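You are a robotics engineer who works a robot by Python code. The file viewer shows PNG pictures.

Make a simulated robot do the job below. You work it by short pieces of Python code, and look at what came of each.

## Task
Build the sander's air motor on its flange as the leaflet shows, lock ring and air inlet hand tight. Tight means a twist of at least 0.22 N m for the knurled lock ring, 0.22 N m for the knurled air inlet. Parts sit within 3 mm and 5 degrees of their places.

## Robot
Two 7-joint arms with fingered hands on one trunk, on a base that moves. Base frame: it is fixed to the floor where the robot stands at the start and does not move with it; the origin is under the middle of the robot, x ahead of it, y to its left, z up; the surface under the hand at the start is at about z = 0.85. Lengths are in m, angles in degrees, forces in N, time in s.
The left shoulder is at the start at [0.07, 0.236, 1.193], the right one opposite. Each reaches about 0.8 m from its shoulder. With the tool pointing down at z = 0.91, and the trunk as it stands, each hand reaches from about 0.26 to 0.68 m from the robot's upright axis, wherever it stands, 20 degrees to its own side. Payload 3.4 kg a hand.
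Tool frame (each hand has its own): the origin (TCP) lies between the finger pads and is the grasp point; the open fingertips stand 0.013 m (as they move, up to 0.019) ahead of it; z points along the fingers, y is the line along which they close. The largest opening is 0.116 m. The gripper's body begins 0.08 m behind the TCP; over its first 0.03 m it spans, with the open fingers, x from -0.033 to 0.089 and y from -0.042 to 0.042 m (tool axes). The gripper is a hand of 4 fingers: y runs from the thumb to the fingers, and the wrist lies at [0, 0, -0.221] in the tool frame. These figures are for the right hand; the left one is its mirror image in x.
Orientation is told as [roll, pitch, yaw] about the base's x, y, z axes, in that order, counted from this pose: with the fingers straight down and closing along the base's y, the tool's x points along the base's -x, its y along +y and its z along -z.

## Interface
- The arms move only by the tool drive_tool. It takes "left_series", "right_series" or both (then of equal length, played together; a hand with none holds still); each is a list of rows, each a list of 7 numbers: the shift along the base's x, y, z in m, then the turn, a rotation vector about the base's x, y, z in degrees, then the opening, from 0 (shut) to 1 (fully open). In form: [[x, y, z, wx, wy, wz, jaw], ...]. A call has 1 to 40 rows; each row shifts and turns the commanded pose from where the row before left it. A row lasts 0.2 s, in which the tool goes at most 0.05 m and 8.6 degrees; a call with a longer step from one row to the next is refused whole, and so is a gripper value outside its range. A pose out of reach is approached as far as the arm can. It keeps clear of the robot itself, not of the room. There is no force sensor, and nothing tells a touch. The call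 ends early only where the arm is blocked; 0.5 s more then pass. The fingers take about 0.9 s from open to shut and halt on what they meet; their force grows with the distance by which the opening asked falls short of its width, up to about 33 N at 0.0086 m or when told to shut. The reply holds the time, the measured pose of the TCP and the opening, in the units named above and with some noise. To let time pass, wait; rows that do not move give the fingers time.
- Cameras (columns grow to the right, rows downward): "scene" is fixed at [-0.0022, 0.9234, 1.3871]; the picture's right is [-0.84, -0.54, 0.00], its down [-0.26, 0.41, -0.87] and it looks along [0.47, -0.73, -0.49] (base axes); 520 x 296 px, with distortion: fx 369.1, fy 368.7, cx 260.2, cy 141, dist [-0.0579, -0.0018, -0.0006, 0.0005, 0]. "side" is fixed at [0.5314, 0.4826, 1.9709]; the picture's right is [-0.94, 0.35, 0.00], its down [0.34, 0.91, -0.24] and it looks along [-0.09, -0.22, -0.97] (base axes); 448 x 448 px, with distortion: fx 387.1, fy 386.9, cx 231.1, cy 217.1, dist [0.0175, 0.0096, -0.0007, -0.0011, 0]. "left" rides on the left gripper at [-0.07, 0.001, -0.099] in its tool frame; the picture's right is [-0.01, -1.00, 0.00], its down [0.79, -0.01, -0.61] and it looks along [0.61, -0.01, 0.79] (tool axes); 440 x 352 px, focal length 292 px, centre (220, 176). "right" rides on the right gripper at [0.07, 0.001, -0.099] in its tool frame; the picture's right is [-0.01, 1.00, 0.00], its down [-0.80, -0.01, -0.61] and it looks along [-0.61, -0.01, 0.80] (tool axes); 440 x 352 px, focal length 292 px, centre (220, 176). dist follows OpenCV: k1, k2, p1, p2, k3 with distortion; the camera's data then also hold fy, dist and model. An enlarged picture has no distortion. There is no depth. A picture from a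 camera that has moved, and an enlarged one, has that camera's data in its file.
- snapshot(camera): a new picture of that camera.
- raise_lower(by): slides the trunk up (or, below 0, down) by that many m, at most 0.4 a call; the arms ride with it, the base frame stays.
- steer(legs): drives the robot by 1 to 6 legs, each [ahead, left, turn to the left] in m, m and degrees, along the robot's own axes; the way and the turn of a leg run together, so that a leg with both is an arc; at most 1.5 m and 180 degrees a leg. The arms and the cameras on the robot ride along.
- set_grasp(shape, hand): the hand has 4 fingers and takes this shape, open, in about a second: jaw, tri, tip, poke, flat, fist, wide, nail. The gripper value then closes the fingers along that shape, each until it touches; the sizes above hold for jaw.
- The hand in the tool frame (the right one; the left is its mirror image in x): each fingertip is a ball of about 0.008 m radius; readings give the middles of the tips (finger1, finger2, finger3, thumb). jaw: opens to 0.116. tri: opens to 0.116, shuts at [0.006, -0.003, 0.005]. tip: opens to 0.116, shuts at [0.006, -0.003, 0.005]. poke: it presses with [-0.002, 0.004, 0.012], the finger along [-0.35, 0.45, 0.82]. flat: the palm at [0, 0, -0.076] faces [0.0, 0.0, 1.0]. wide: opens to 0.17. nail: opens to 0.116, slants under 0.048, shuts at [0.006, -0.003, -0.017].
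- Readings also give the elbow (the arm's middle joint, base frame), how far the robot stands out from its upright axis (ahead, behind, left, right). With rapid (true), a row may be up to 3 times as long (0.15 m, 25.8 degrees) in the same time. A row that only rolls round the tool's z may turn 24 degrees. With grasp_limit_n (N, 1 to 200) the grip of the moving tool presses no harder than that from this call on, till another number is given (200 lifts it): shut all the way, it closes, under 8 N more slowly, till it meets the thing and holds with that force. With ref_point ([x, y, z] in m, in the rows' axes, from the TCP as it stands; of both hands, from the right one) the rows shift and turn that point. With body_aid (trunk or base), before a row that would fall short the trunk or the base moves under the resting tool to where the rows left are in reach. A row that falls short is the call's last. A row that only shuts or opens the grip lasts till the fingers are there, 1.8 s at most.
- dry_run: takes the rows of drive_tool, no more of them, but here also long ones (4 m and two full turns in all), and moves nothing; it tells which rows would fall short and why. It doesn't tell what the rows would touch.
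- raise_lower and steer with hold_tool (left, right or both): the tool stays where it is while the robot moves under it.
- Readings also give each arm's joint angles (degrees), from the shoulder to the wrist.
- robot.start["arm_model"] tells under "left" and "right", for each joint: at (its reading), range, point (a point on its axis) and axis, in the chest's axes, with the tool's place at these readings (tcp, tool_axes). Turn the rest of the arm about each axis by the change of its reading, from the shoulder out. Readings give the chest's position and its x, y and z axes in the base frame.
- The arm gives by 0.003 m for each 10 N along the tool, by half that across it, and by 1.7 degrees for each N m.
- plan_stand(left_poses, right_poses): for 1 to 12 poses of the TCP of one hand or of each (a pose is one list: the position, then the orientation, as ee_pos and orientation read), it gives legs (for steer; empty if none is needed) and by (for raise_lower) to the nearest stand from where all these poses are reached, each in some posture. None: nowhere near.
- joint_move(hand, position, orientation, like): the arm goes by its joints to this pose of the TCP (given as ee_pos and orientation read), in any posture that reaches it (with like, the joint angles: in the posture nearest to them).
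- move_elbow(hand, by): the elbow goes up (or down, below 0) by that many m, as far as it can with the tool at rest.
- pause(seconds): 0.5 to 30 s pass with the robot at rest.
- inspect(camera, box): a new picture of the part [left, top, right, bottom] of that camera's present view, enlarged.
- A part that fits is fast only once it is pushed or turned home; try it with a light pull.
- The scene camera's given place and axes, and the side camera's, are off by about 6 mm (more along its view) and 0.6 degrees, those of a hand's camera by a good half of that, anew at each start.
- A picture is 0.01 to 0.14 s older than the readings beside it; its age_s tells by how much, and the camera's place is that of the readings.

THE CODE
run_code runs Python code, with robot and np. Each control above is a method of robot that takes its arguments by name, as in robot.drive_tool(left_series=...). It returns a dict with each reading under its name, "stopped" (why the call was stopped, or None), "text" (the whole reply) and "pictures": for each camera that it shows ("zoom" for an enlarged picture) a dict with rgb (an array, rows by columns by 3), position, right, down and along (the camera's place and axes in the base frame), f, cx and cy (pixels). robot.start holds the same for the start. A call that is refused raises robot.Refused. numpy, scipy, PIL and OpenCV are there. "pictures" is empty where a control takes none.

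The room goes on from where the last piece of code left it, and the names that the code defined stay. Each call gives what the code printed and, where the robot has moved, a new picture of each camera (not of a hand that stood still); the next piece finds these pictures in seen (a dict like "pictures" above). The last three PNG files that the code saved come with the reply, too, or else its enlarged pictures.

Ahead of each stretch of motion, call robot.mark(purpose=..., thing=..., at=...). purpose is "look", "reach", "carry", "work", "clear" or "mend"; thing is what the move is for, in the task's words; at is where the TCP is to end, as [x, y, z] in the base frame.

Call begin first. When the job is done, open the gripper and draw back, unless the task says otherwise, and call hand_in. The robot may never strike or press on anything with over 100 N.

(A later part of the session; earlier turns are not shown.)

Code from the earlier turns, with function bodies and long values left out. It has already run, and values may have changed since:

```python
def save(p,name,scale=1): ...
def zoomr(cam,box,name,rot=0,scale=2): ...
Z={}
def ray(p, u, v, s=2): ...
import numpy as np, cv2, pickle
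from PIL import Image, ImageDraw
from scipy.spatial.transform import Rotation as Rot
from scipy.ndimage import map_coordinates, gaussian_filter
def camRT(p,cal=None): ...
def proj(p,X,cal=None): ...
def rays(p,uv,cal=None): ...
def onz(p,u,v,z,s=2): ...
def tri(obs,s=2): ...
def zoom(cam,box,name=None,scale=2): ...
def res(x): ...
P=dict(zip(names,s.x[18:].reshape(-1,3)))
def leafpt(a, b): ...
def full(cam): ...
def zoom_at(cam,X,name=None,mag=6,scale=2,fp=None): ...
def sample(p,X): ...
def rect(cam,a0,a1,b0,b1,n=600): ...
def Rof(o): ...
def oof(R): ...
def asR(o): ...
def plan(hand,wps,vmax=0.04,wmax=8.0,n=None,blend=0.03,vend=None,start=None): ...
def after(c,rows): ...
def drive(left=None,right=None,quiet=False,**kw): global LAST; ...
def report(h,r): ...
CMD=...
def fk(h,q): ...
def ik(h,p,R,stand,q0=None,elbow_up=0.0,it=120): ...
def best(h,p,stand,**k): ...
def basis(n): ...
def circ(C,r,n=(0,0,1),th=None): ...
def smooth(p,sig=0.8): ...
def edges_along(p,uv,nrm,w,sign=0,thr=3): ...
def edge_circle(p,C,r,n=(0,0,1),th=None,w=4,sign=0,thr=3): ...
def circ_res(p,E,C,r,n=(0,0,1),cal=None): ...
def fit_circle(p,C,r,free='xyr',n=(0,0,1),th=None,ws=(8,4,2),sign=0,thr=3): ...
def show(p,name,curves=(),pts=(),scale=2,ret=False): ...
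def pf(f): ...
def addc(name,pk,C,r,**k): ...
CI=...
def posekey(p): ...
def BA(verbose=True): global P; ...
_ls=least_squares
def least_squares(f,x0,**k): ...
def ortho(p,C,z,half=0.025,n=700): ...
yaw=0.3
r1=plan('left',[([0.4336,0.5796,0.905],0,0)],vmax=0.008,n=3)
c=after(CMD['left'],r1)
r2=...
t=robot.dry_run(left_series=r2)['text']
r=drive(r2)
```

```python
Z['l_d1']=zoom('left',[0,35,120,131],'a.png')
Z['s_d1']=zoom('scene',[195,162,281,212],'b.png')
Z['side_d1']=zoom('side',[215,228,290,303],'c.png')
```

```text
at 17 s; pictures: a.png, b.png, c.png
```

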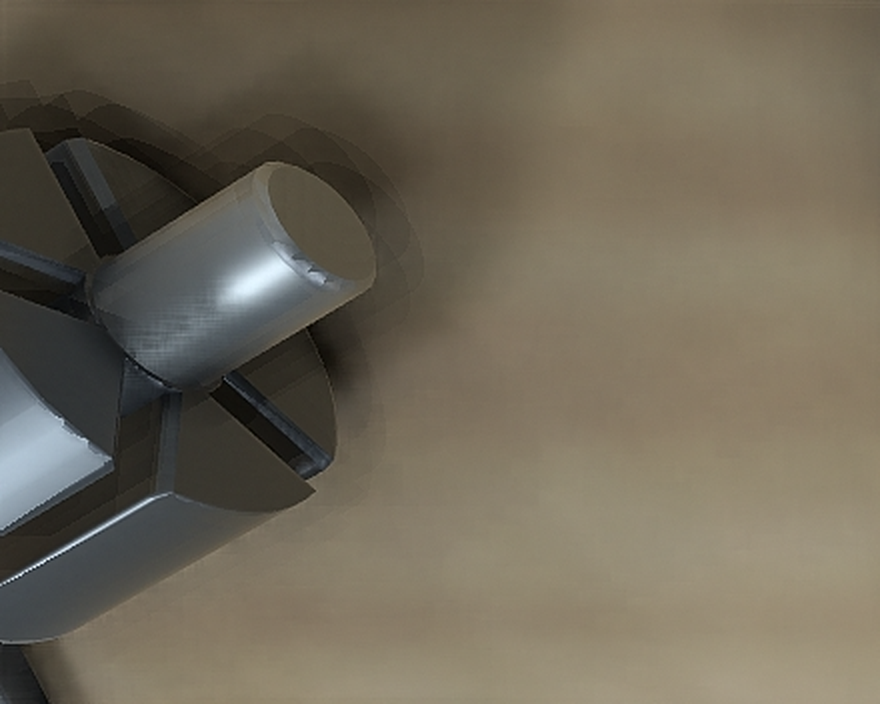

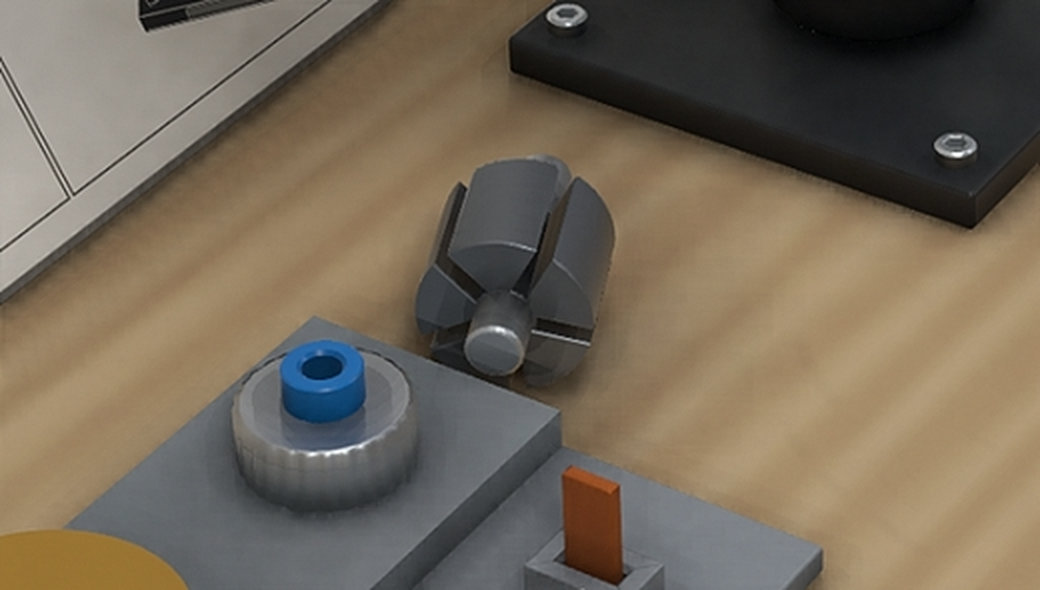

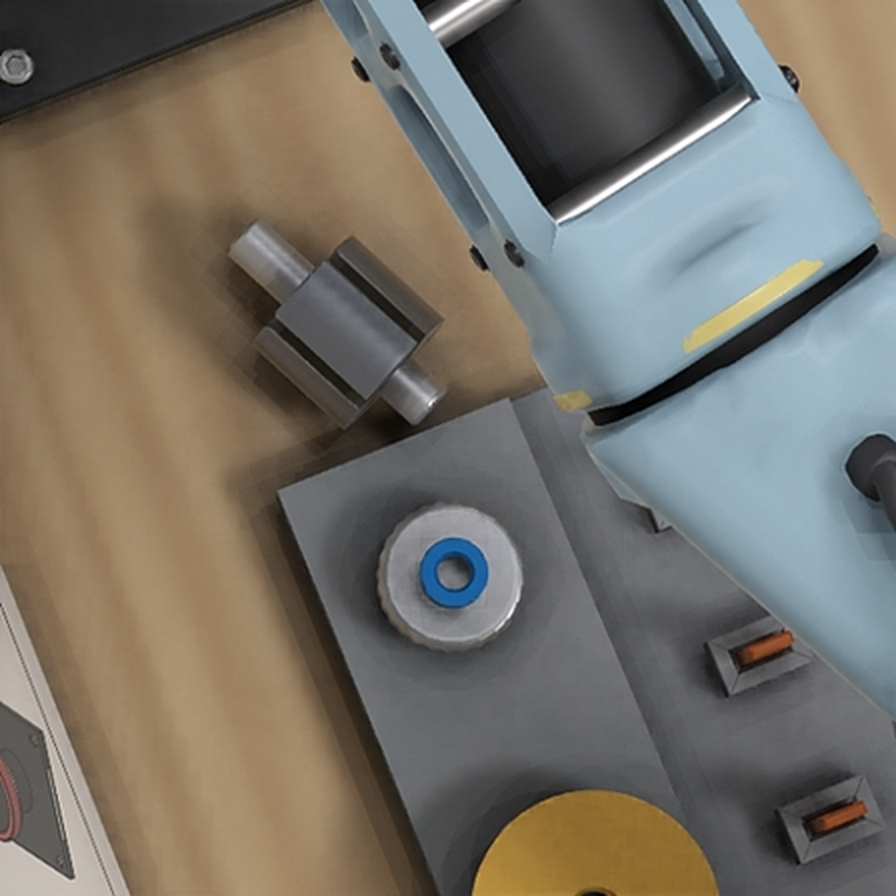

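```python
top,e1=tri([(Z['side_d1'],244,237),(Z['l_d1'],322,224)])
bot,e2=tri([(Z['side_d1'],430,410),(Z['s_d1'],494,350)])
print(top,e1,bot,e2,np.linalg.norm(top-bot))
print('blue',tri([(Z['side_d1'],454,572),(Z['s_d1'],322,366)]),P['blue'])
print('tc1',tri([(Z['side_d1'],278,493),(Z['s_d1'],314,316)]),P['tc1'])
ax=(top-bot)/np.linalg.norm(top-bot); print(ax,np.degrees(np.arctan2(ax[1],ax[0])))
ah=ax*[1,1,0];ah/=np.linalg.norm(ah)
T=np.r_[top[:2],0.8677]
cur=[circ(T,0.006,ah+[0,0,1e-6]),circ(T-0.02*ah,0.0177,ah+[0,0,1e-6]),circ(T-0.05*ah,0.0177,ah+[0,0,1e-6]),circ(T-0.064*ah,0.006,ah+[0,0,1e-6])]
show(Z['l_d1'],'a.png',cur);show(Z['s_d1'],'b.png',cur);show(Z['side_d1'],'c.png',cur)
f=fit_circle(Z['l_h1'],CI['flange'][:3],0.03528,'xyz',th=np.r_[np.arange(-100,-60,2.),np.arange(60,100,2.),np.arange(160,200,2.)]);print(pf(f))
f=fit_circle(Z['l_h1b'],CI['flange'][:3],0.007,'xy',th=np.arange(-50,50,2.));print(pf(f))
```

```text
[0.4518 0.3158 0.868 ] [0.14, 0.14] [0.425  0.3705 0.8692] [0.34, 0.34] 0.06097980717392729
blue (array([0.4355, 0.4096, 0.8861]), [0.04, 0.04]) [0.4355 0.4096 0.8865]
tc1 (array([0.4659, 0.3757, 0.8646]), [0.19, 0.19]) [0.4662 0.3755 0.8642]
[ 0.4408 -0.8974 -0.0207] -63.8420652377769
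C [441.16 204.86 911.69] r 35.28 rms 0.24 N (57, 58)
C [440.04 204.83 910.38] r 7.00 rms 0.12 N (48, 49)
at 17 s; pictures: a.png, b.png, c.png
```

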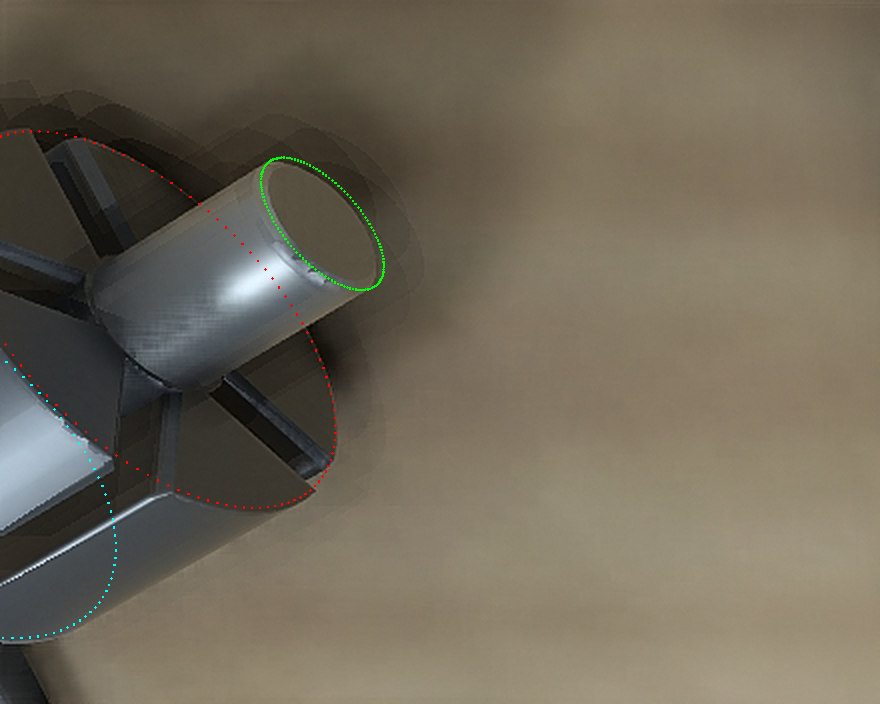

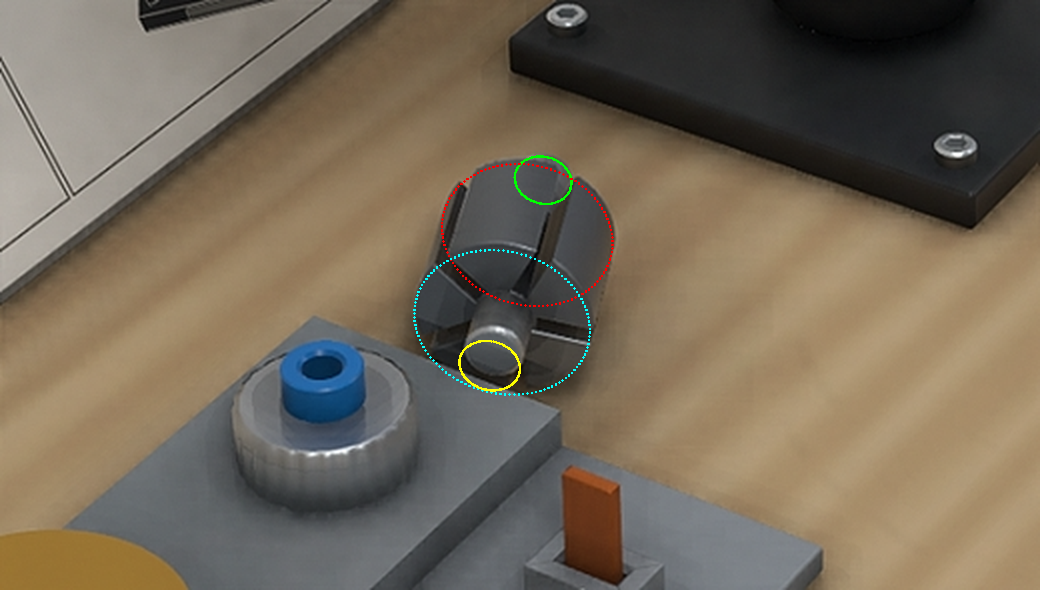

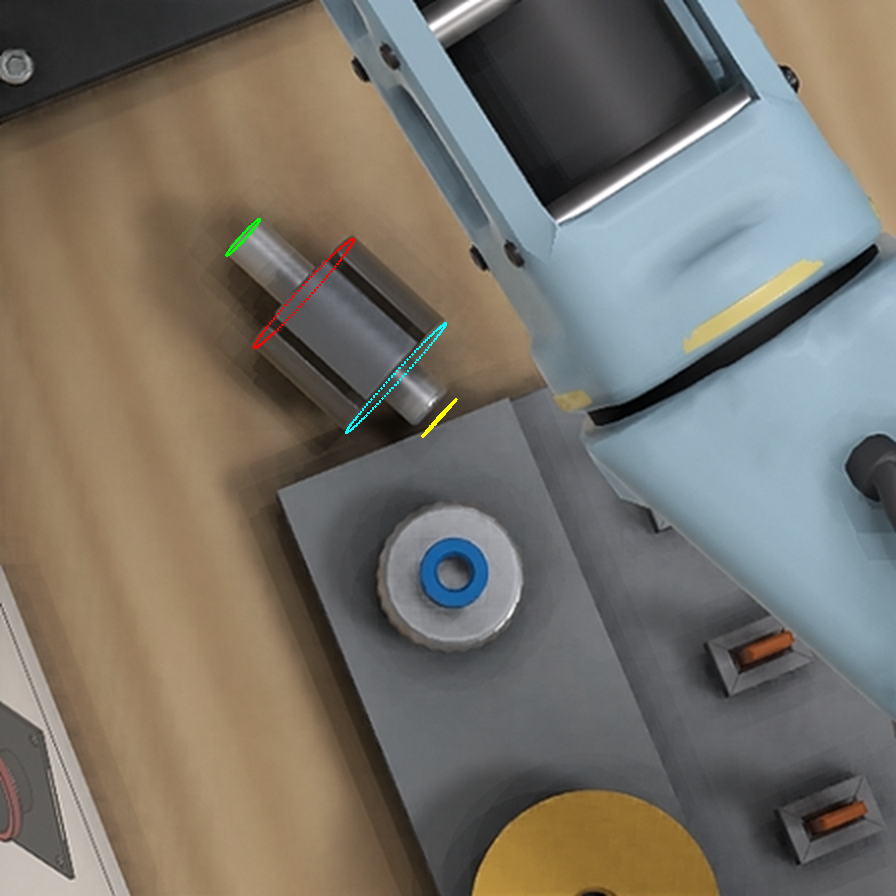

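```python
robot.mark(purpose='mend',thing='rotor',at=[0.438,0.343,0.872])
r=drive(plan('left',[([0.442,0.215,0.985],None,0),([0.450,0.29,0.985],None,0.0)],vmax=0.035))
r=robot.set_grasp(shape='tip',hand='left'); CMD['left']['j']=1.0; LAST=r
print(r['text'])
```

```text
left t 18.6 cmd [0.45  0.29  0.985] [0.  0.  0.3] 0.0 | read [0.4495, 0.292, 0.9857] [-0.1, 0.2, 0.0] gap 0.0 q [75.2, 47.3, -71.4, 117.4, -95.5, 101.1, -22.1]
time: 19.5
left_ee_pos: [0.4496, 0.292, 0.9857]
left_orientation: [0.0, 0.2, 0.0]
left_finger_gap: 0.1147
left_shape: tip
left_fingertips: [[-0.0184, 0.0608, 0.0068], [0.0194, 0.0617, 0.0061], [0.0192, -0.0606, 0.007], [-0.0193, -0.0622, 0.0058]]
left_joint angles: [75.3, 47.2, -71.5, 117.3, -95.5, 101.2, -22.0]
left_elbow: [0.3083, 0.5552, 1.1504]
right_ee_pos: [0.5712, -0.0981, 0.9304]
right_orientation: [0.0, 0.2, -38.2]
right_finger_gap: 0.0935
right_shape: jaw
right_fingertips: [[0.019, 0.0547, 0.005], [-0.0194, 0.0539, 0.0044], [-0.019, -0.0547, 0.0051], [0.0185, -0.0533, 0.005]]
right_joint angles: [92.0, 44.7, -100.1, 84.9, 92.4, -81.4, -11.9]
right_elbow: [0.3212, -0.2736, 1.197]
trunk travel left (down, up): [-0.7, 0.24]
robot x, y, heading: [0.0336, 0.1398, 0.3]
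stands out: [0.601, 0.263, 0.487, 0.478]
chest position: [0.0388, 0.1393, 1.1951]
chest axes: [[1.0, 0.0001, -0.003], [-0.0001, 1.0, 0.0001], [0.003, -0.0001, 1.0]]
at 19 s; pictures: scene, left, side
```

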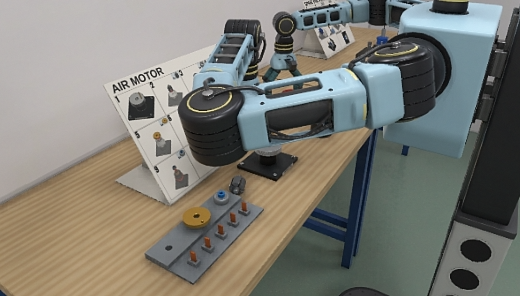

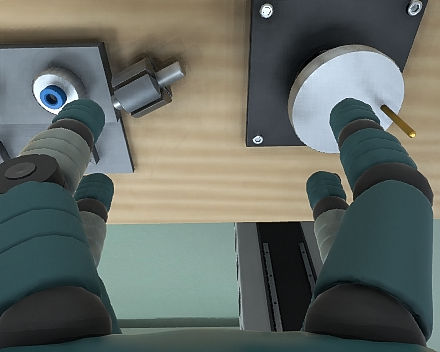

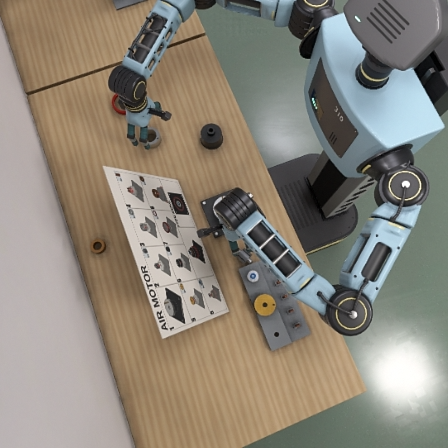

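```python
Z['l_d2']=zoom('left',[95,42,205,130],'a.png')
Z['l_fl2']=zoom('left',[240,0,440,160],'b.png')
Z['l_bl2']=zoom('left',[15,35,125,123])
r=drive(plan('left',[([0.455,0.305,0.97],None,0.45)],vmax=0.035))
print(r['left_fingertips'])
```

```text
left t 20.9 cmd [0.455 0.305 0.97 ] [0.  0.  0.3] 0.45 | read [0.453, 0.3049, 0.9707] [0.0, 0.2, 0.0] gap 0.0543 q [73.6, 49.8, -72.2, 117.0, -97.2, 99.2, -25.0]
[[-0.0188, 0.0355, 0.0041], [0.0189, 0.0342, 0.0049], [0.0185, -0.035, 0.005], [-0.0188, -0.0355, 0.0042]]
at 21 s; pictures: scene, left, side, a.png, b.png
```

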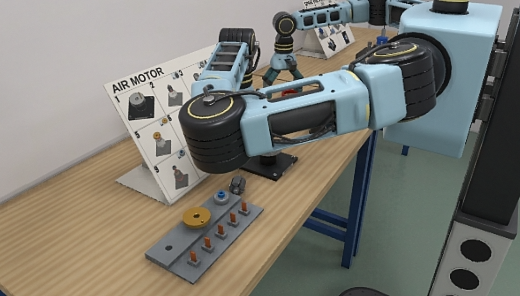

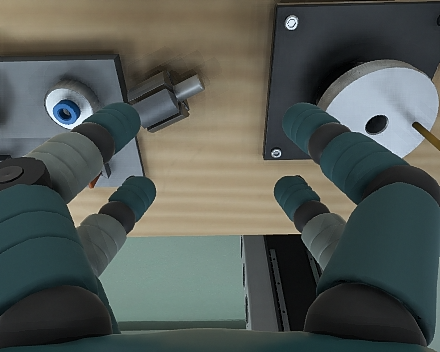

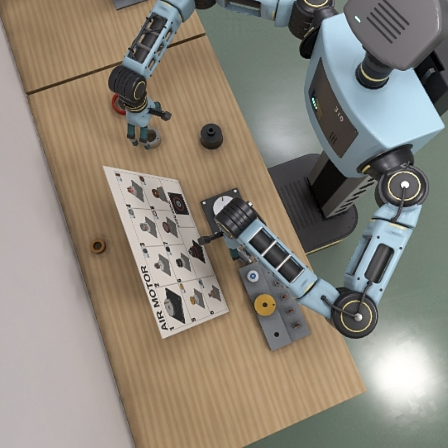

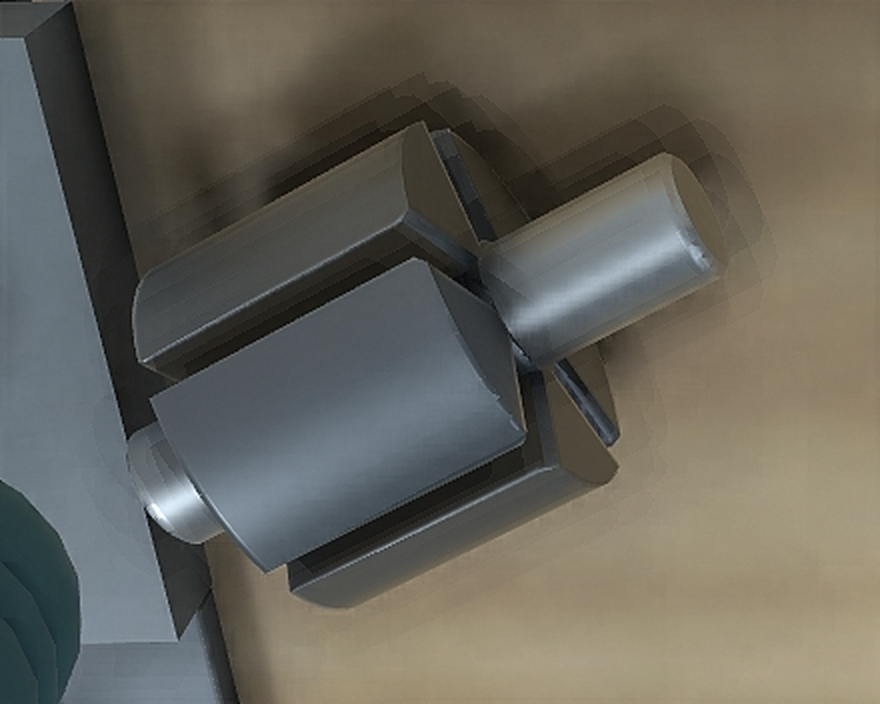

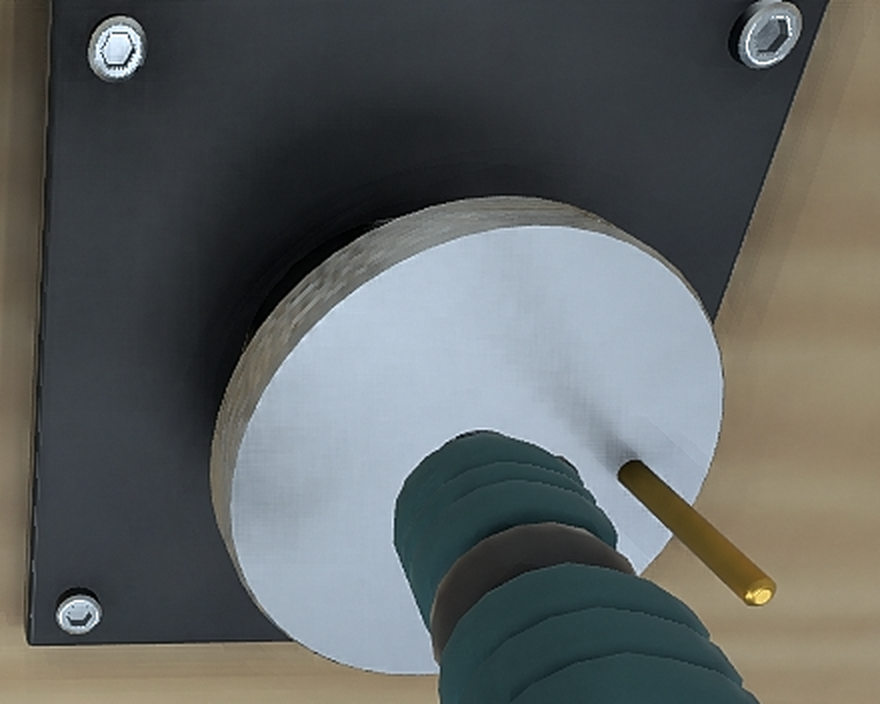

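```python
lib5=r'''
def prim_pts(prims,o,R,t):
    """model points and tangents (model frame); o camera position"""
    om=R.T@(o-t);Pm=[];Tm=[];az=np.degrees(np.arctan2(om[1],om[0]))
    for pr in prims:
        k=pr[0]
        if k in('circ','arc'):   # arc: angles relative to the camera's azimuth
            h,r,a0,a1=pr[1:5];c=np.array(pr[5]) if len(pr)>5 else np.zeros(2)
            th=np.radians(np.arange(a0,a1+1e-6,max(2,min(15,np.degrees(0.0008/r))))+(az if k=='arc' else 0))
            Pm.append(np.c_[c[0]+r*np.cos(th),c[1]+r*np.sin(th),np.full(len(th),h)]);Tm.append(np.c_[-np.sin(th),np.cos(th),0*th])
        elif k=='sil':
            r,h0,h1,side=pr[1:5];c=np.array(pr[5]) if len(pr)>5 else np.zeros(2)
            v=om[:2]-c;a=np.arctan2(v[1],v[0])+side*np.arccos(min(1,r/np.linalg.norm(v)));h=np.arange(h0,h1+1e-9,0.0008)
            Pm.append(np.c_[np.full(len(h),c[0]+r*np.cos(a)),np.full(len(h),c[1]+r*np.sin(a)),h]);Tm.append(np.tile([0,0,1.],(len(h),1)))
        elif k=='line':
            a,b=np.array(pr[1],float),np.array(pr[2],float);n=max(3,int(np.linalg.norm(b-a)/0.0007))
            Pm.append(a+np.outer(np.linspace(0.08,0.92,n),b-a));Tm.append(np.tile((b-a)/np.linalg.norm(b-a),(n,1)))
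    return np.vstack(Pm),np.vstack(Tm)
def teal(p):
    if 'teal' not in p:
        im=smooth(p,1.5);r,g,b=im[...,0],im[...,1],im[...,2]
        m=((g>r*1.38)&(g>b*0.88)&(g>18)).astype(np.uint8)
        m=cv2.morphologyEx(m,cv2.MORPH_OPEN,np.ones((5,5),np.uint8))
        p['teal']=cv2.dilate(m,np.ones((7,7),np.uint8))>0
    return p['teal']
def edges_idx(p,uv,nrm,w,thr=2.5,mask=True):
    im=smooth(p);H,W=im.shape[:2];t=np.arange(-w,w+.01,.25)
    pts=uv[:,None]+nrm[:,None]*t[None,:,None]
    ok=(pts[...,0].min(1)>1)&(pts[...,0].max(1)<W-1)&(pts[...,1].min(1)>1)&(pts[...,1].max(1)<H-1)
    v=np.stack([map_coordinates(im[...,c],[pts[...,1]-.5,pts[...,0]-.5],order=1,mode='nearest') for c in range(3)],-1)
    m=np.linalg.norm(gaussian_filter(np.gradient(v,.25,axis=1),(0,2,0)),axis=-1)/1.73
    i=(m*np.exp(-0.5*(t/(1.2*w))**2)).argmax(1);ar=np.arange(len(uv))
    for _ in range(3):
        j=np.clip(i,1,len(t)-2);i=j+np.argmax(np.stack([m[ar,j-1],m[ar,j],m[ar,j+1]],1),1)-1
    j=np.clip(i,1,len(t)-2);a,b,c=m[ar,j-1],m[ar,j],m[ar,j+1]
    off=np.clip(0.5*(a-c)/np.minimum(a-2*b+c,-1e-9),-1,1)
    ok&=(i>0)&(i<len(t)-1)&(b>thr);E=uv+nrm*(t[j]+off*.25)[:,None]
    if mask: ok&=~teal(p)[np.clip(E[:,1].astype(int),0,H-1),np.clip(E[:,0].astype(int),0,W-1)]
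    return E,ok
def fit_model(views,R,t,sig=(5,5,5,5,5,5),ws=(8,5,3,2),thr=2.5,verbose=True):
    """views: [(pic,prims)]; sig: prior sd, mm along base axes, degrees about base axes"""
    R0_,t0=np.array(R,float),np.array(t,float);sg=np.r_[np.array(sig[:3])*1e-3,np.radians(sig[3:])];x=np.zeros(6)
    def pose(x): return Rot.from_rotvec(x[3:]).as_matrix()@R0_,t0+x[:3]
    for w in ws:
        R,t=pose(x);D=[]
        for p,prims in views:
            Pm,Tm=prim_pts(prims,camRT(p)[1],R,t);X=Pm@R.T+t;uv=proj(p,X);tg=proj(p,X+1e-4*Tm@R.T)-uv
            nr=np.c_[tg[:,1],-tg[:,0]];nr/=np.linalg.norm(nr,axis=1,keepdims=True)
            E,ok=edges_idx(p,uv,nr,w,thr);D.append((p,Pm[ok],E[ok],nr[ok]))
        def f(x):
            R,t=pose(x);return np.concatenate([((proj(p,Pm@R.T+t)-E)*nr).sum(1) for p,Pm,E,nr in D])
        c=max(0.4,w/5)
        for it in range(8):
            e=f(x);J=np.stack([(f(x+1e-6*np.eye(6)[i])-e)/1e-6 for i in range(6)],1);W=1/(1+(e/c)**2)**2/0.7**2
            H=J.T@(J*W[:,None])+np.diag(1/sg**2);x=x-np.linalg.solve(H,J.T@(W*e)+x/sg**2)
    R,t=pose(x);e=f(x);sd=np.sqrt(np.diag(np.linalg.inv(H)));inl=np.abs(e)<0.8
    if verbose: print('t',(t*1000).round(2),'axis tilt(x,y)',np.degrees(R[:2,2]).round(2),'spin',round(np.degrees(np.arctan2(R[1,0],R[0,0])),2),'n',int(inl.sum()),'/',len(e),'rms',round(e[inl].std(),2),'sd',(sd[:3]*1000).round(2),np.degrees(sd[3:]).round(2))
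    return R,t
def mcurve(p,prims,R,t): return prim_pts(prims,camRT(p)[1],R,t)[0]@R.T+t
def Rz(a): return Rot.from_euler('z',a,degrees=True).as_matrix()
'''
exec(lib5)
RR,RH,RS,RT=0.0177,0.0297,0.006,0.0495
def slotlines(h,hw,r0=0.007,r1=0.0173,ks=range(5)):
    return [('line',Rz(72*k)@[r0,s*hw,h],Rz(72*k)@[r1,s*hw,h]) for k in ks for s in(1,-1)]
def planeimg(p,C,ex,ey,half=0.025,n=700):
    g=np.linspace(-half,half,n);A,B=np.meshgrid(g,-g);return sample(p,C+A[...,None]*ex+B[...,None]*ey)
up=np.array([0,0,1.]);bb=np.cross(ah,up)
Rr=np.c_[up,bb,ah];print(np.linalg.det(Rr))
tr=T-RT*ah
pr=[('sil',RS,0.033,0.047,1),('sil',RS,0.033,0.047,-1),('sil',RR,0.002,0.028,1),('sil',RR,0.002,0.028,-1),('arc',RT,0.005,100,260),('arc',0,RR,-70,70),('arc',RH,RR,-70,70)]
Rr,tr=fit_model([(Z['l_d2'],pr)],Rr,tr,sig=(3,3,0.3,1,1,2),ws=(8,5,3,2))
print(Rr[:,2],np.degrees(np.arctan2(Rr[1,2],Rr[0,2])))
show(Z['l_d2'],'a.png',[mcurve(Z['l_d2'],pr,Rr,tr)])
Image.fromarray(np.hstack([planeimg(Z['l_d1'],T-0.0198*ah,-bb,up),planeimg(Z['s_d1'],T-RT*ah,-bb,up)])).save('b.png')
Image.fromarray(ortho(Z['l_rot'],P['rotortop'],0.8938,half=0.025,n=1000)).save('c.png')
```

```text
1.0
t [430.83 359.32 867.84] axis tilt(x,y) [ 25.02 -51.54] spin -66.31 n 135 / 147 rms 0.31 sd [0.11 0.14 0.25] [0.49 0.9  0.09]
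[ 0.4367 -0.8996 -0.0054] -64.10473290387239
at 21 s; pictures: a.png, b.png, c.png
```

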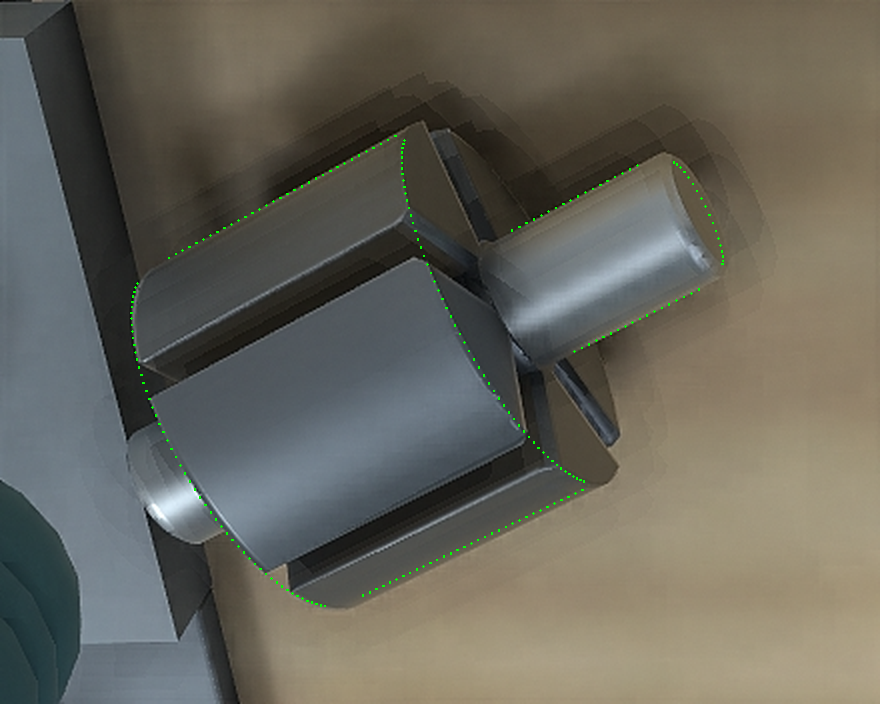

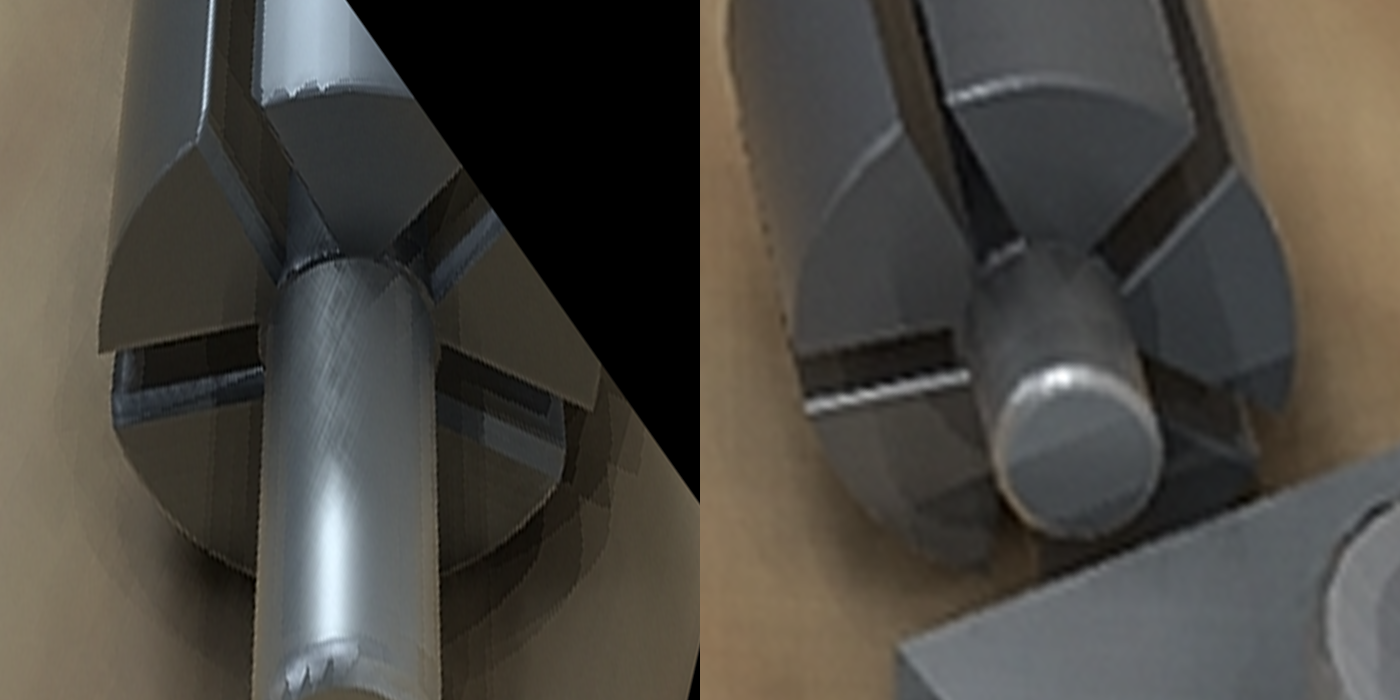

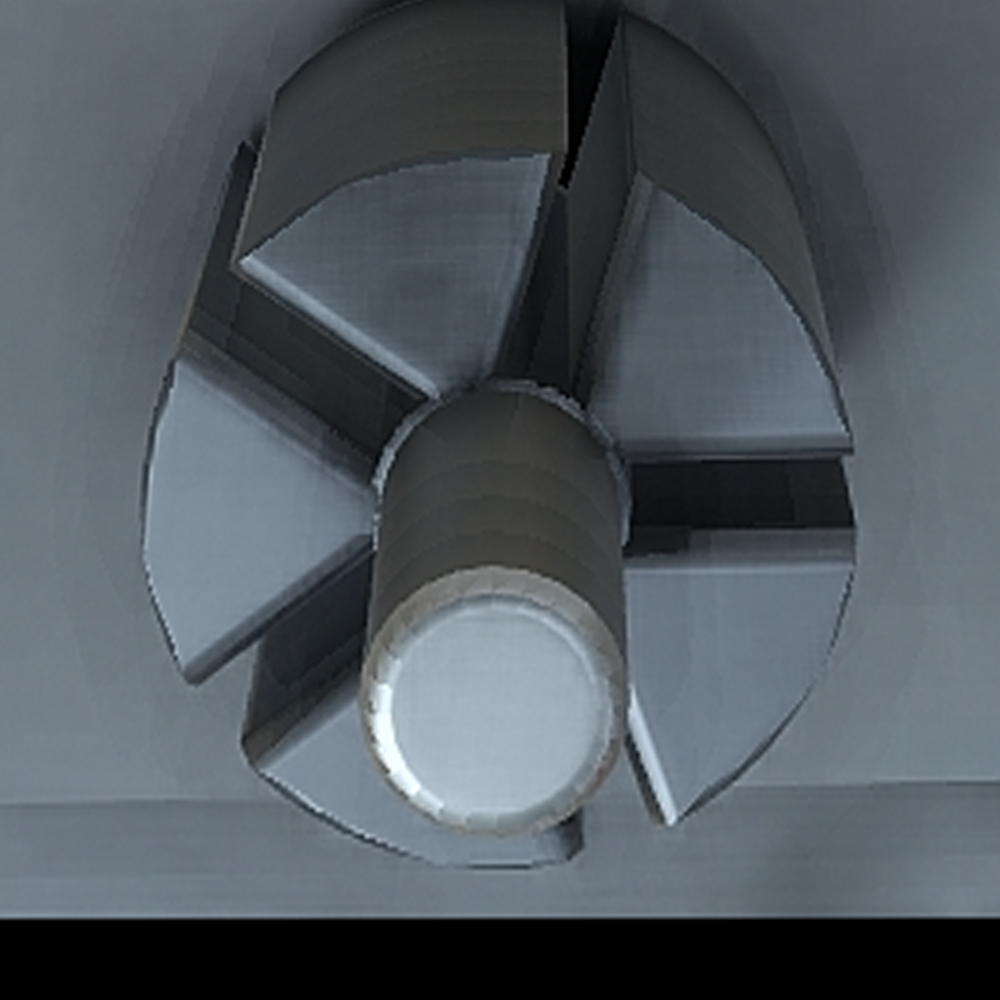

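```python
RR=0.0179
ah=Rr[:,2]*[1,1,0];ah/=np.linalg.norm(ah); azr=np.degrees(np.arctan2(ah[1],ah[0]))
G=tr+0.026*ah; print(G,azr)
rows=plan('left',[([G[0]+0.001,G[1],0.94],azr,0.4),([G[0]+0.001,G[1],0.905],azr,0.38)],vmax=0.03)
t=robot.dry_run(left_series=rows)['text']; print(t)
if t.startswith('every row'):
    r=drive(rows); print(r['left_fingertips'],r['left_elbow'])
    Z['l_d3']=zoom('left',[130,50,310,194],'a.png')
    Z['l_d3f']=zoom('left',[0,0,440,352],'b.png')
```

```text
[0.4422 0.3359 0.8678] -64.10473290387239
every row is in reach
left fingertips at the last pose, as now bent (base frame): [[0.482, 0.335, 0.901], [0.465, 0.368, 0.901], [0.402, 0.338, 0.901], [0.418, 0.304, 0.902]]
left t 23.6 cmd [0.4432 0.3359 0.905 ] [  0.    0.  -64.1] 0.38 | read [0.4411, 0.3375, 0.9059] [-0.2, 0.3, -64.1] gap 0.0451 q [67.5, 56.8, -77.6, 119.2, -103.8, 90.3, -93.0]
[[-0.0191, 0.0296, 0.0041], [0.0192, 0.0299, 0.0045], [0.0191, -0.0296, 0.0045], [-0.0187, -0.031, 0.0037]] [0.2665, 0.5872, 1.1338]
at 24 s; pictures: scene, left, side, a.png, b.png
```

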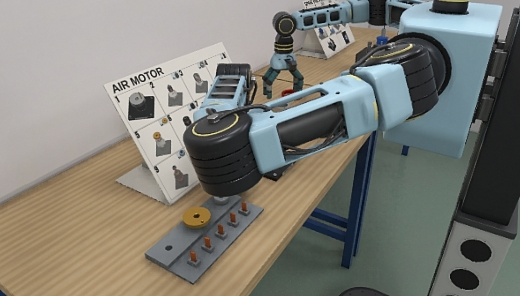

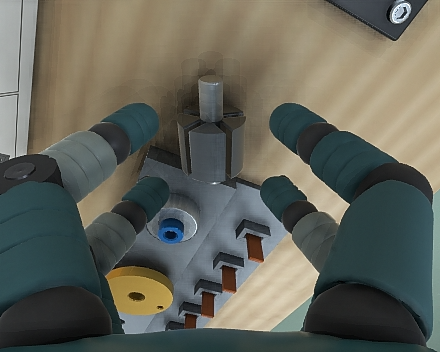

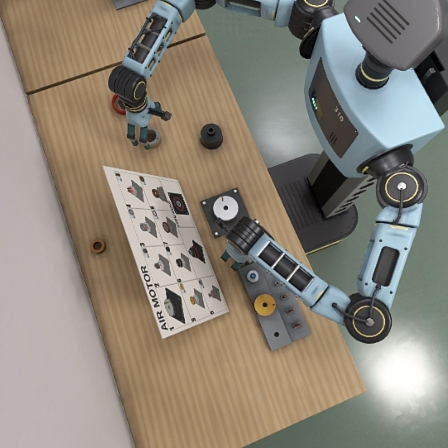

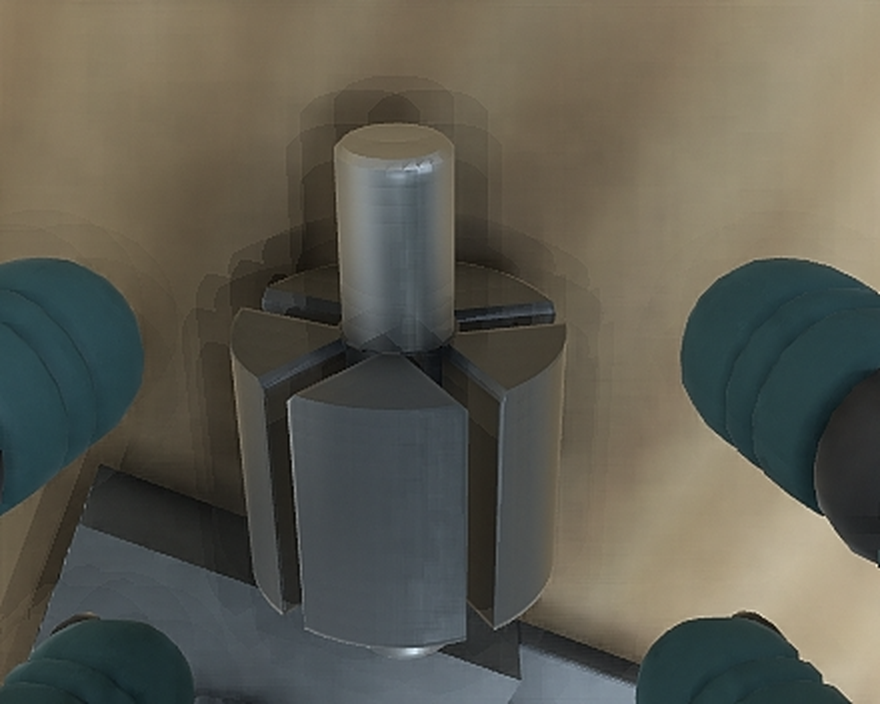

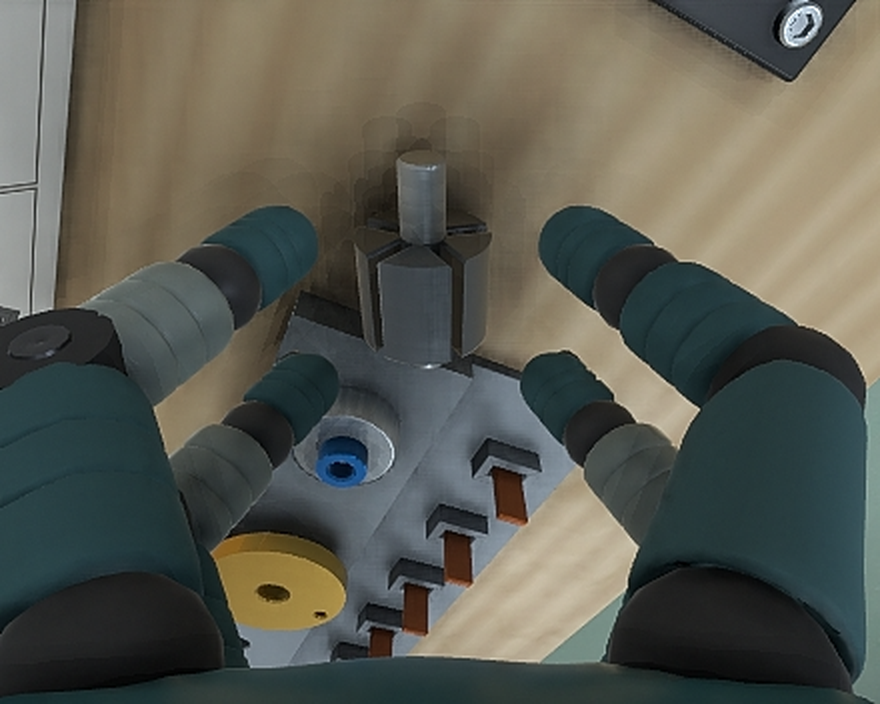

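```python
PAIRS={'left':[([0.304,0.3659,1.2094],[0,0.1,0],Z['l_f']),([0.4308,0.5798,0.9501],[-0.1,0.2,0],Z['l_rot']),([0.432,0.5791,0.888],[0,0.2,0],Z['l_rot2']),([0.4328,0.5791,0.8856],[-0.1,0.2,0],Z['l_rot3']),([0.4322,0.5816,0.9503],[-0.1,0.2,0],Z['l_rot4']),([0.4391,0.2054,0.9587],[0,0.2,0],Z['l_h1']),([0.4496,0.292,0.9857],[0,0.2,0],Z['l_d2']),([0.4411,0.3375,0.9059],[-0.2,0.3,-64.1],Z['l_d3'])],
'right':[([0.4096,0.0442,1.2081],[-0.1,0,0],Z['r_leaf']),([0.4447,0.1822,1.2083],[-0.1,0.1,0],Z['r_flange2']),([0.5719,-0.0978,0.9316],[0,0.2,-38.3],Z['r_cyl2'])]}
def nomR(p):
    U,_,Vt=np.linalg.svd(np.array([p['right'],p['down'],p['along']]).T);return U@Vt
MOUNT={}
def mount(h,verbose=True):
    ts=[];Rs=[]
    for e,o,p in PAIRS[h]:
        R=Rof(o);ts.append(R.T@(p['position']-np.array(e)));Rs.append(R.T@nomR(p))
    Rm=Rot.from_matrix(Rs).mean();MOUNT[h]=(Rm.as_matrix(),np.mean(ts,0))
    if verbose: print(h,MOUNT[h][1]*1000,'sd',np.std(ts,0)*1000,np.degrees((Rot.from_matrix(Rs)*Rm.inv()).as_rotvec().std(0)));print(MOUNT[h][0].T)
mount('left');mount('right')
def toolpose(p):
    Rm,tm=MOUNT[p['cam']];R=nomR(p)@Rm.T;t=np.array(p['position'])-R@tm
    d=p.get('dpose')
    if d is not None:
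        Q=Rot.from_rotvec(d[3:]).as_matrix();o=np.array(p['position']);t=o+d[:3]+Q@(t-o);R=Q@R
    return R,t
for e,o,p in PAIRS['left']:
    R,t=toolpose(p);print(t,e,oof(R).round(2))
def tipfit(p,g,z=0.0045,ws=(8,5,3),r0=0.008,name=None,arcs=None):
    R,t=toolpose(p);o=camRT(p)[1];x=np.r_[0,0,0,r0,g];S=[(-1,1),(-1,-1),(1,1),(1,-1)]
    Rc=camRT(p)[0]
    def cen(x,s): return t+R@(np.array([s[0]*0.019,s[1]*x[4],z])+x[:3])
    for w in ws:
        D=[]
        for s in S:
            c=cen(x,s);v=(c-o);L=np.linalg.norm(v);v/=L;e1=Rc[:,0]-v*(v@Rc[:,0]);e1/=np.linalg.norm(e1);e2=np.cross(v,e1)
            inner=-np.sign((c-t)@Rc[:,0]);th=np.radians(np.arange(*(arcs or (-25,85,3.))))
            dirs=np.outer(inner*np.cos(th),e1)-np.outer(np.sin(th),e2)
            uv=proj(p,c+x[3]*dirs);nr=uv-proj(p,c);nr/=np.linalg.norm(nr,axis=1,keepdims=True)
            E,ok=edges_idx(p,uv,nr,w,2,mask=False);D.append((s,E[ok]))
        def f(x):
            r=[]
            for s,E in D:
                o_,d=rays(p,E);r.append((np.linalg.norm(np.cross(d,cen(x,s)-o_),axis=1)-x[3])/0.00015)
            return np.r_[np.concatenate(r),(x[4]-g)/0.0002]
        s_=_ls(f,x,loss='soft_l1',x_scale=1e-3);x=s_.x
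    print('tips offset in tool',(x[:3]*1000).round(2),'r',round(x[3]*1000,2),'g',round(x[4]*1000,2),'rms',round(s_.fun.std()*0.15,3))
    if name: show(p,name,[np.array([cen(x,s) for s in S])],[E for s,E in D])
    return x
Z['l_tips']=zoom('left',[110,70,330,246])
tipfit(Z['l_tips'],0.0303,0.0043,name='a.png');tipfit(Z['l_rot2'],0.0325,0.0043,name='b.png')
```

```text
left [-69.8552  -0.3969 -98.9574] sd [0.5729 0.8405 0.5202] [0.0487 0.0638 0.042 ]
[[-0.0097 -1.     -0.0003]
 [ 0.7958 -0.0075 -0.6055]
 [ 0.6055 -0.0061  0.7958]]
right [  70.11     -0.9108 -100.2443] sd [0.5826 0.4224 0.0502] [0.029  0.0418 0.0217]
[[-0.0088  1.     -0.0006]
 [-0.7951 -0.0074 -0.6064]
 [-0.6064 -0.0049  0.7952]]
[0.3036 0.3658 1.2095] [0.304, 0.3659, 1.2094] [-0.07  0.03 -0.05]
[0.4309 0.5796 0.9505] [0.4308, 0.5798, 0.9501] [-0.14  0.3  -0.05]
[0.4323 0.5794 0.8873] [0.432, 0.5791, 0.888] [-0.    0.27 -0.03]
[0.4323 0.5797 0.8865] [0.4328, 0.5791, 0.8856] [-0.12  0.16  0.03]
[0.4324 0.5803 0.9499] [0.4322, 0.5816, 0.9503] [-0.06  0.18 -0.  ]
[0.4387 0.2059 0.9588] [0.4391, 0.2054, 0.9587] [ 0.05  0.17 -0.05]
[0.4493 0.2907 0.9858] [0.4496, 0.292, 0.9857] [-0.06  0.14  0.04]
[0.4427 0.3371 0.9054] [0.4411, 0.3375, 0.9059] [ -0.12   0.33 -64.03]
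tips offset in tool [ 3.94 -1.    3.98] r 7.92 g 30.77 rms 0.243
tips offset in tool [ 0.1  -1.   -1.12] r 7.93 g 31.81 rms 0.165
at 24 s; pictures: a.png, b.png
```

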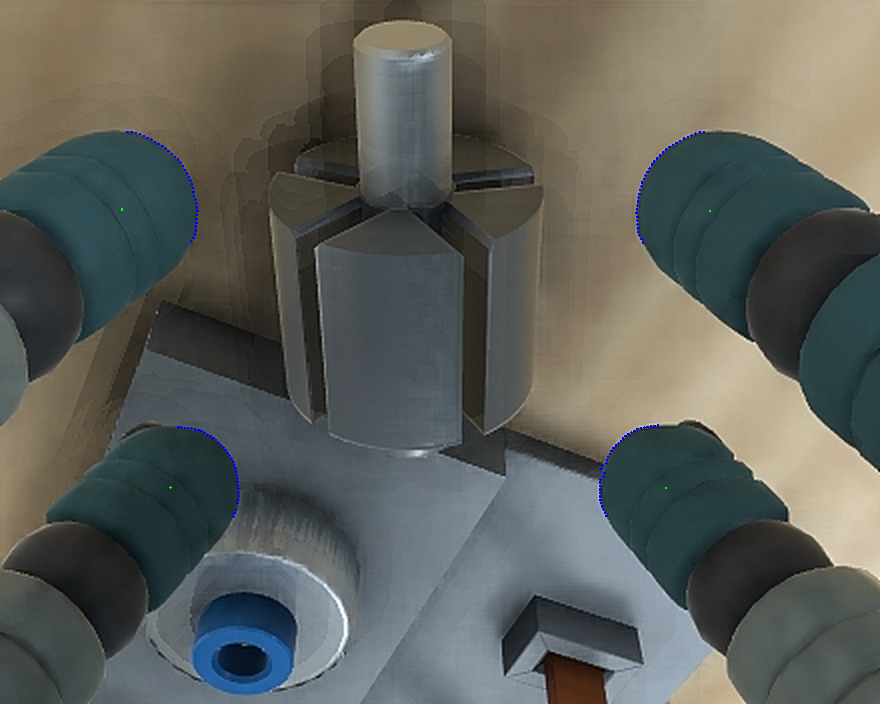

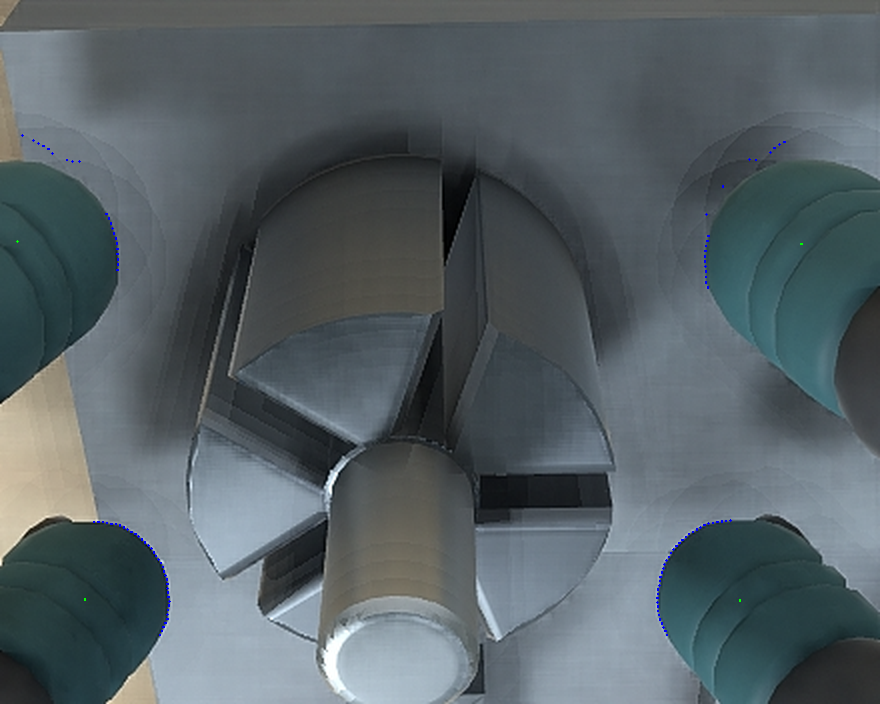

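```python
Z['l_sc3']=zoom('left',[360,0,440,64],'a.png'); Z['l_bl3']=zoom('left',[120,180,280,308],'b.png'); save(Z['l_bl2'],'c.png',2)
Z['r_tips']=zoom('right',[40,70,400,358-6])
def tipedges(p,g,z=0.0045,off=(0,0,0),which=((-1,1),(-1,-1),(1,1),(1,-1)),arcs=(-20,75,4.),ws=(10,5,3)):
    R,t=toolpose(p);Rc,o=camRT(p);out=[]
    for s in which:
        c=t+R@(np.array([s[0]*0.019,s[1]*g,z])+off)
        for w in ws:
            v=(c-o);v/=np.linalg.norm(v);e1=Rc[:,0]-v*(v@Rc[:,0]);e1/=np.linalg.norm(e1);e2=np.cross(v,e1)
            inner=-np.sign((c-t)@Rc[:,0]);th=np.radians(np.arange(*arcs));dirs=np.outer(inner*np.cos(th),e1)-np.outer(np.sin(th),e2)
            uv=proj(p,c+0.008*dirs);nr=uv-proj(p,c);nr/=np.linalg.norm(nr,axis=1,keepdims=True)
            im=smooth(p);q=dict(p);q['sm0.8']=np.repeat((200*(im[...,1]-im[...,0])/(im[...,1]+im[...,0]+10))[...,None],3,2) if w>5 else im
            E,ok=edges_idx(q,uv,nr,w,1.5,mask=False);E=E[ok];o_,d=rays(p,E)
            s_=_ls(lambda x:(np.linalg.norm(np.cross(d,c+x[0]*e1+x[1]*e2-o_),axis=1)-0.008)/0.0001,[0,0],loss='cauchy',x_scale=1e-3);c=c+s_.x[0]*e1+s_.x[1]*e2
        out.append((s,proj(p,c),E,c))
    return out
def tipreport(p,g,z=0.0045,**k):
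    R,t=toolpose(p);o=camRT(p)[1];res=[]
    for s,uv,E,c in tipedges(p,g,z,**k):
        ot=R.T@(o-t);d=R.T@(c-o);q=ot+d*(z-ot[2])/d[2];res.append(q)
    print(np.round(np.array(res)[:,:2]*1000,2).tolist(),'mean',np.round(np.mean(res,0)*1000,2));return np.array(res)
tipreport(Z['l_tips'],0.0303,0.0043);tipreport(Z['l_rot2'],0.0325,0.0043,off=(0.001,-0.001,0));tipreport(Z['r_tips'],0.0544,0.0049)
```

```text
[[-16.88, 29.24], [-17.06, -31.49], [20.1, 28.62], [19.78, -30.93]] mean [ 1.48 -1.14  4.3 ]
[[-16.78, 31.31], [-17.07, -33.52], [20.15, 31.08], [19.83, -33.09]] mean [ 1.54 -1.06  4.3 ]
[[-17.2, 53.07], [-16.93, -56.18], [19.88, 53.13], [19.75, -56.17]] mean [ 1.37 -1.54  4.9 ]
at 24 s; pictures: a.png, b.png, c.png
```

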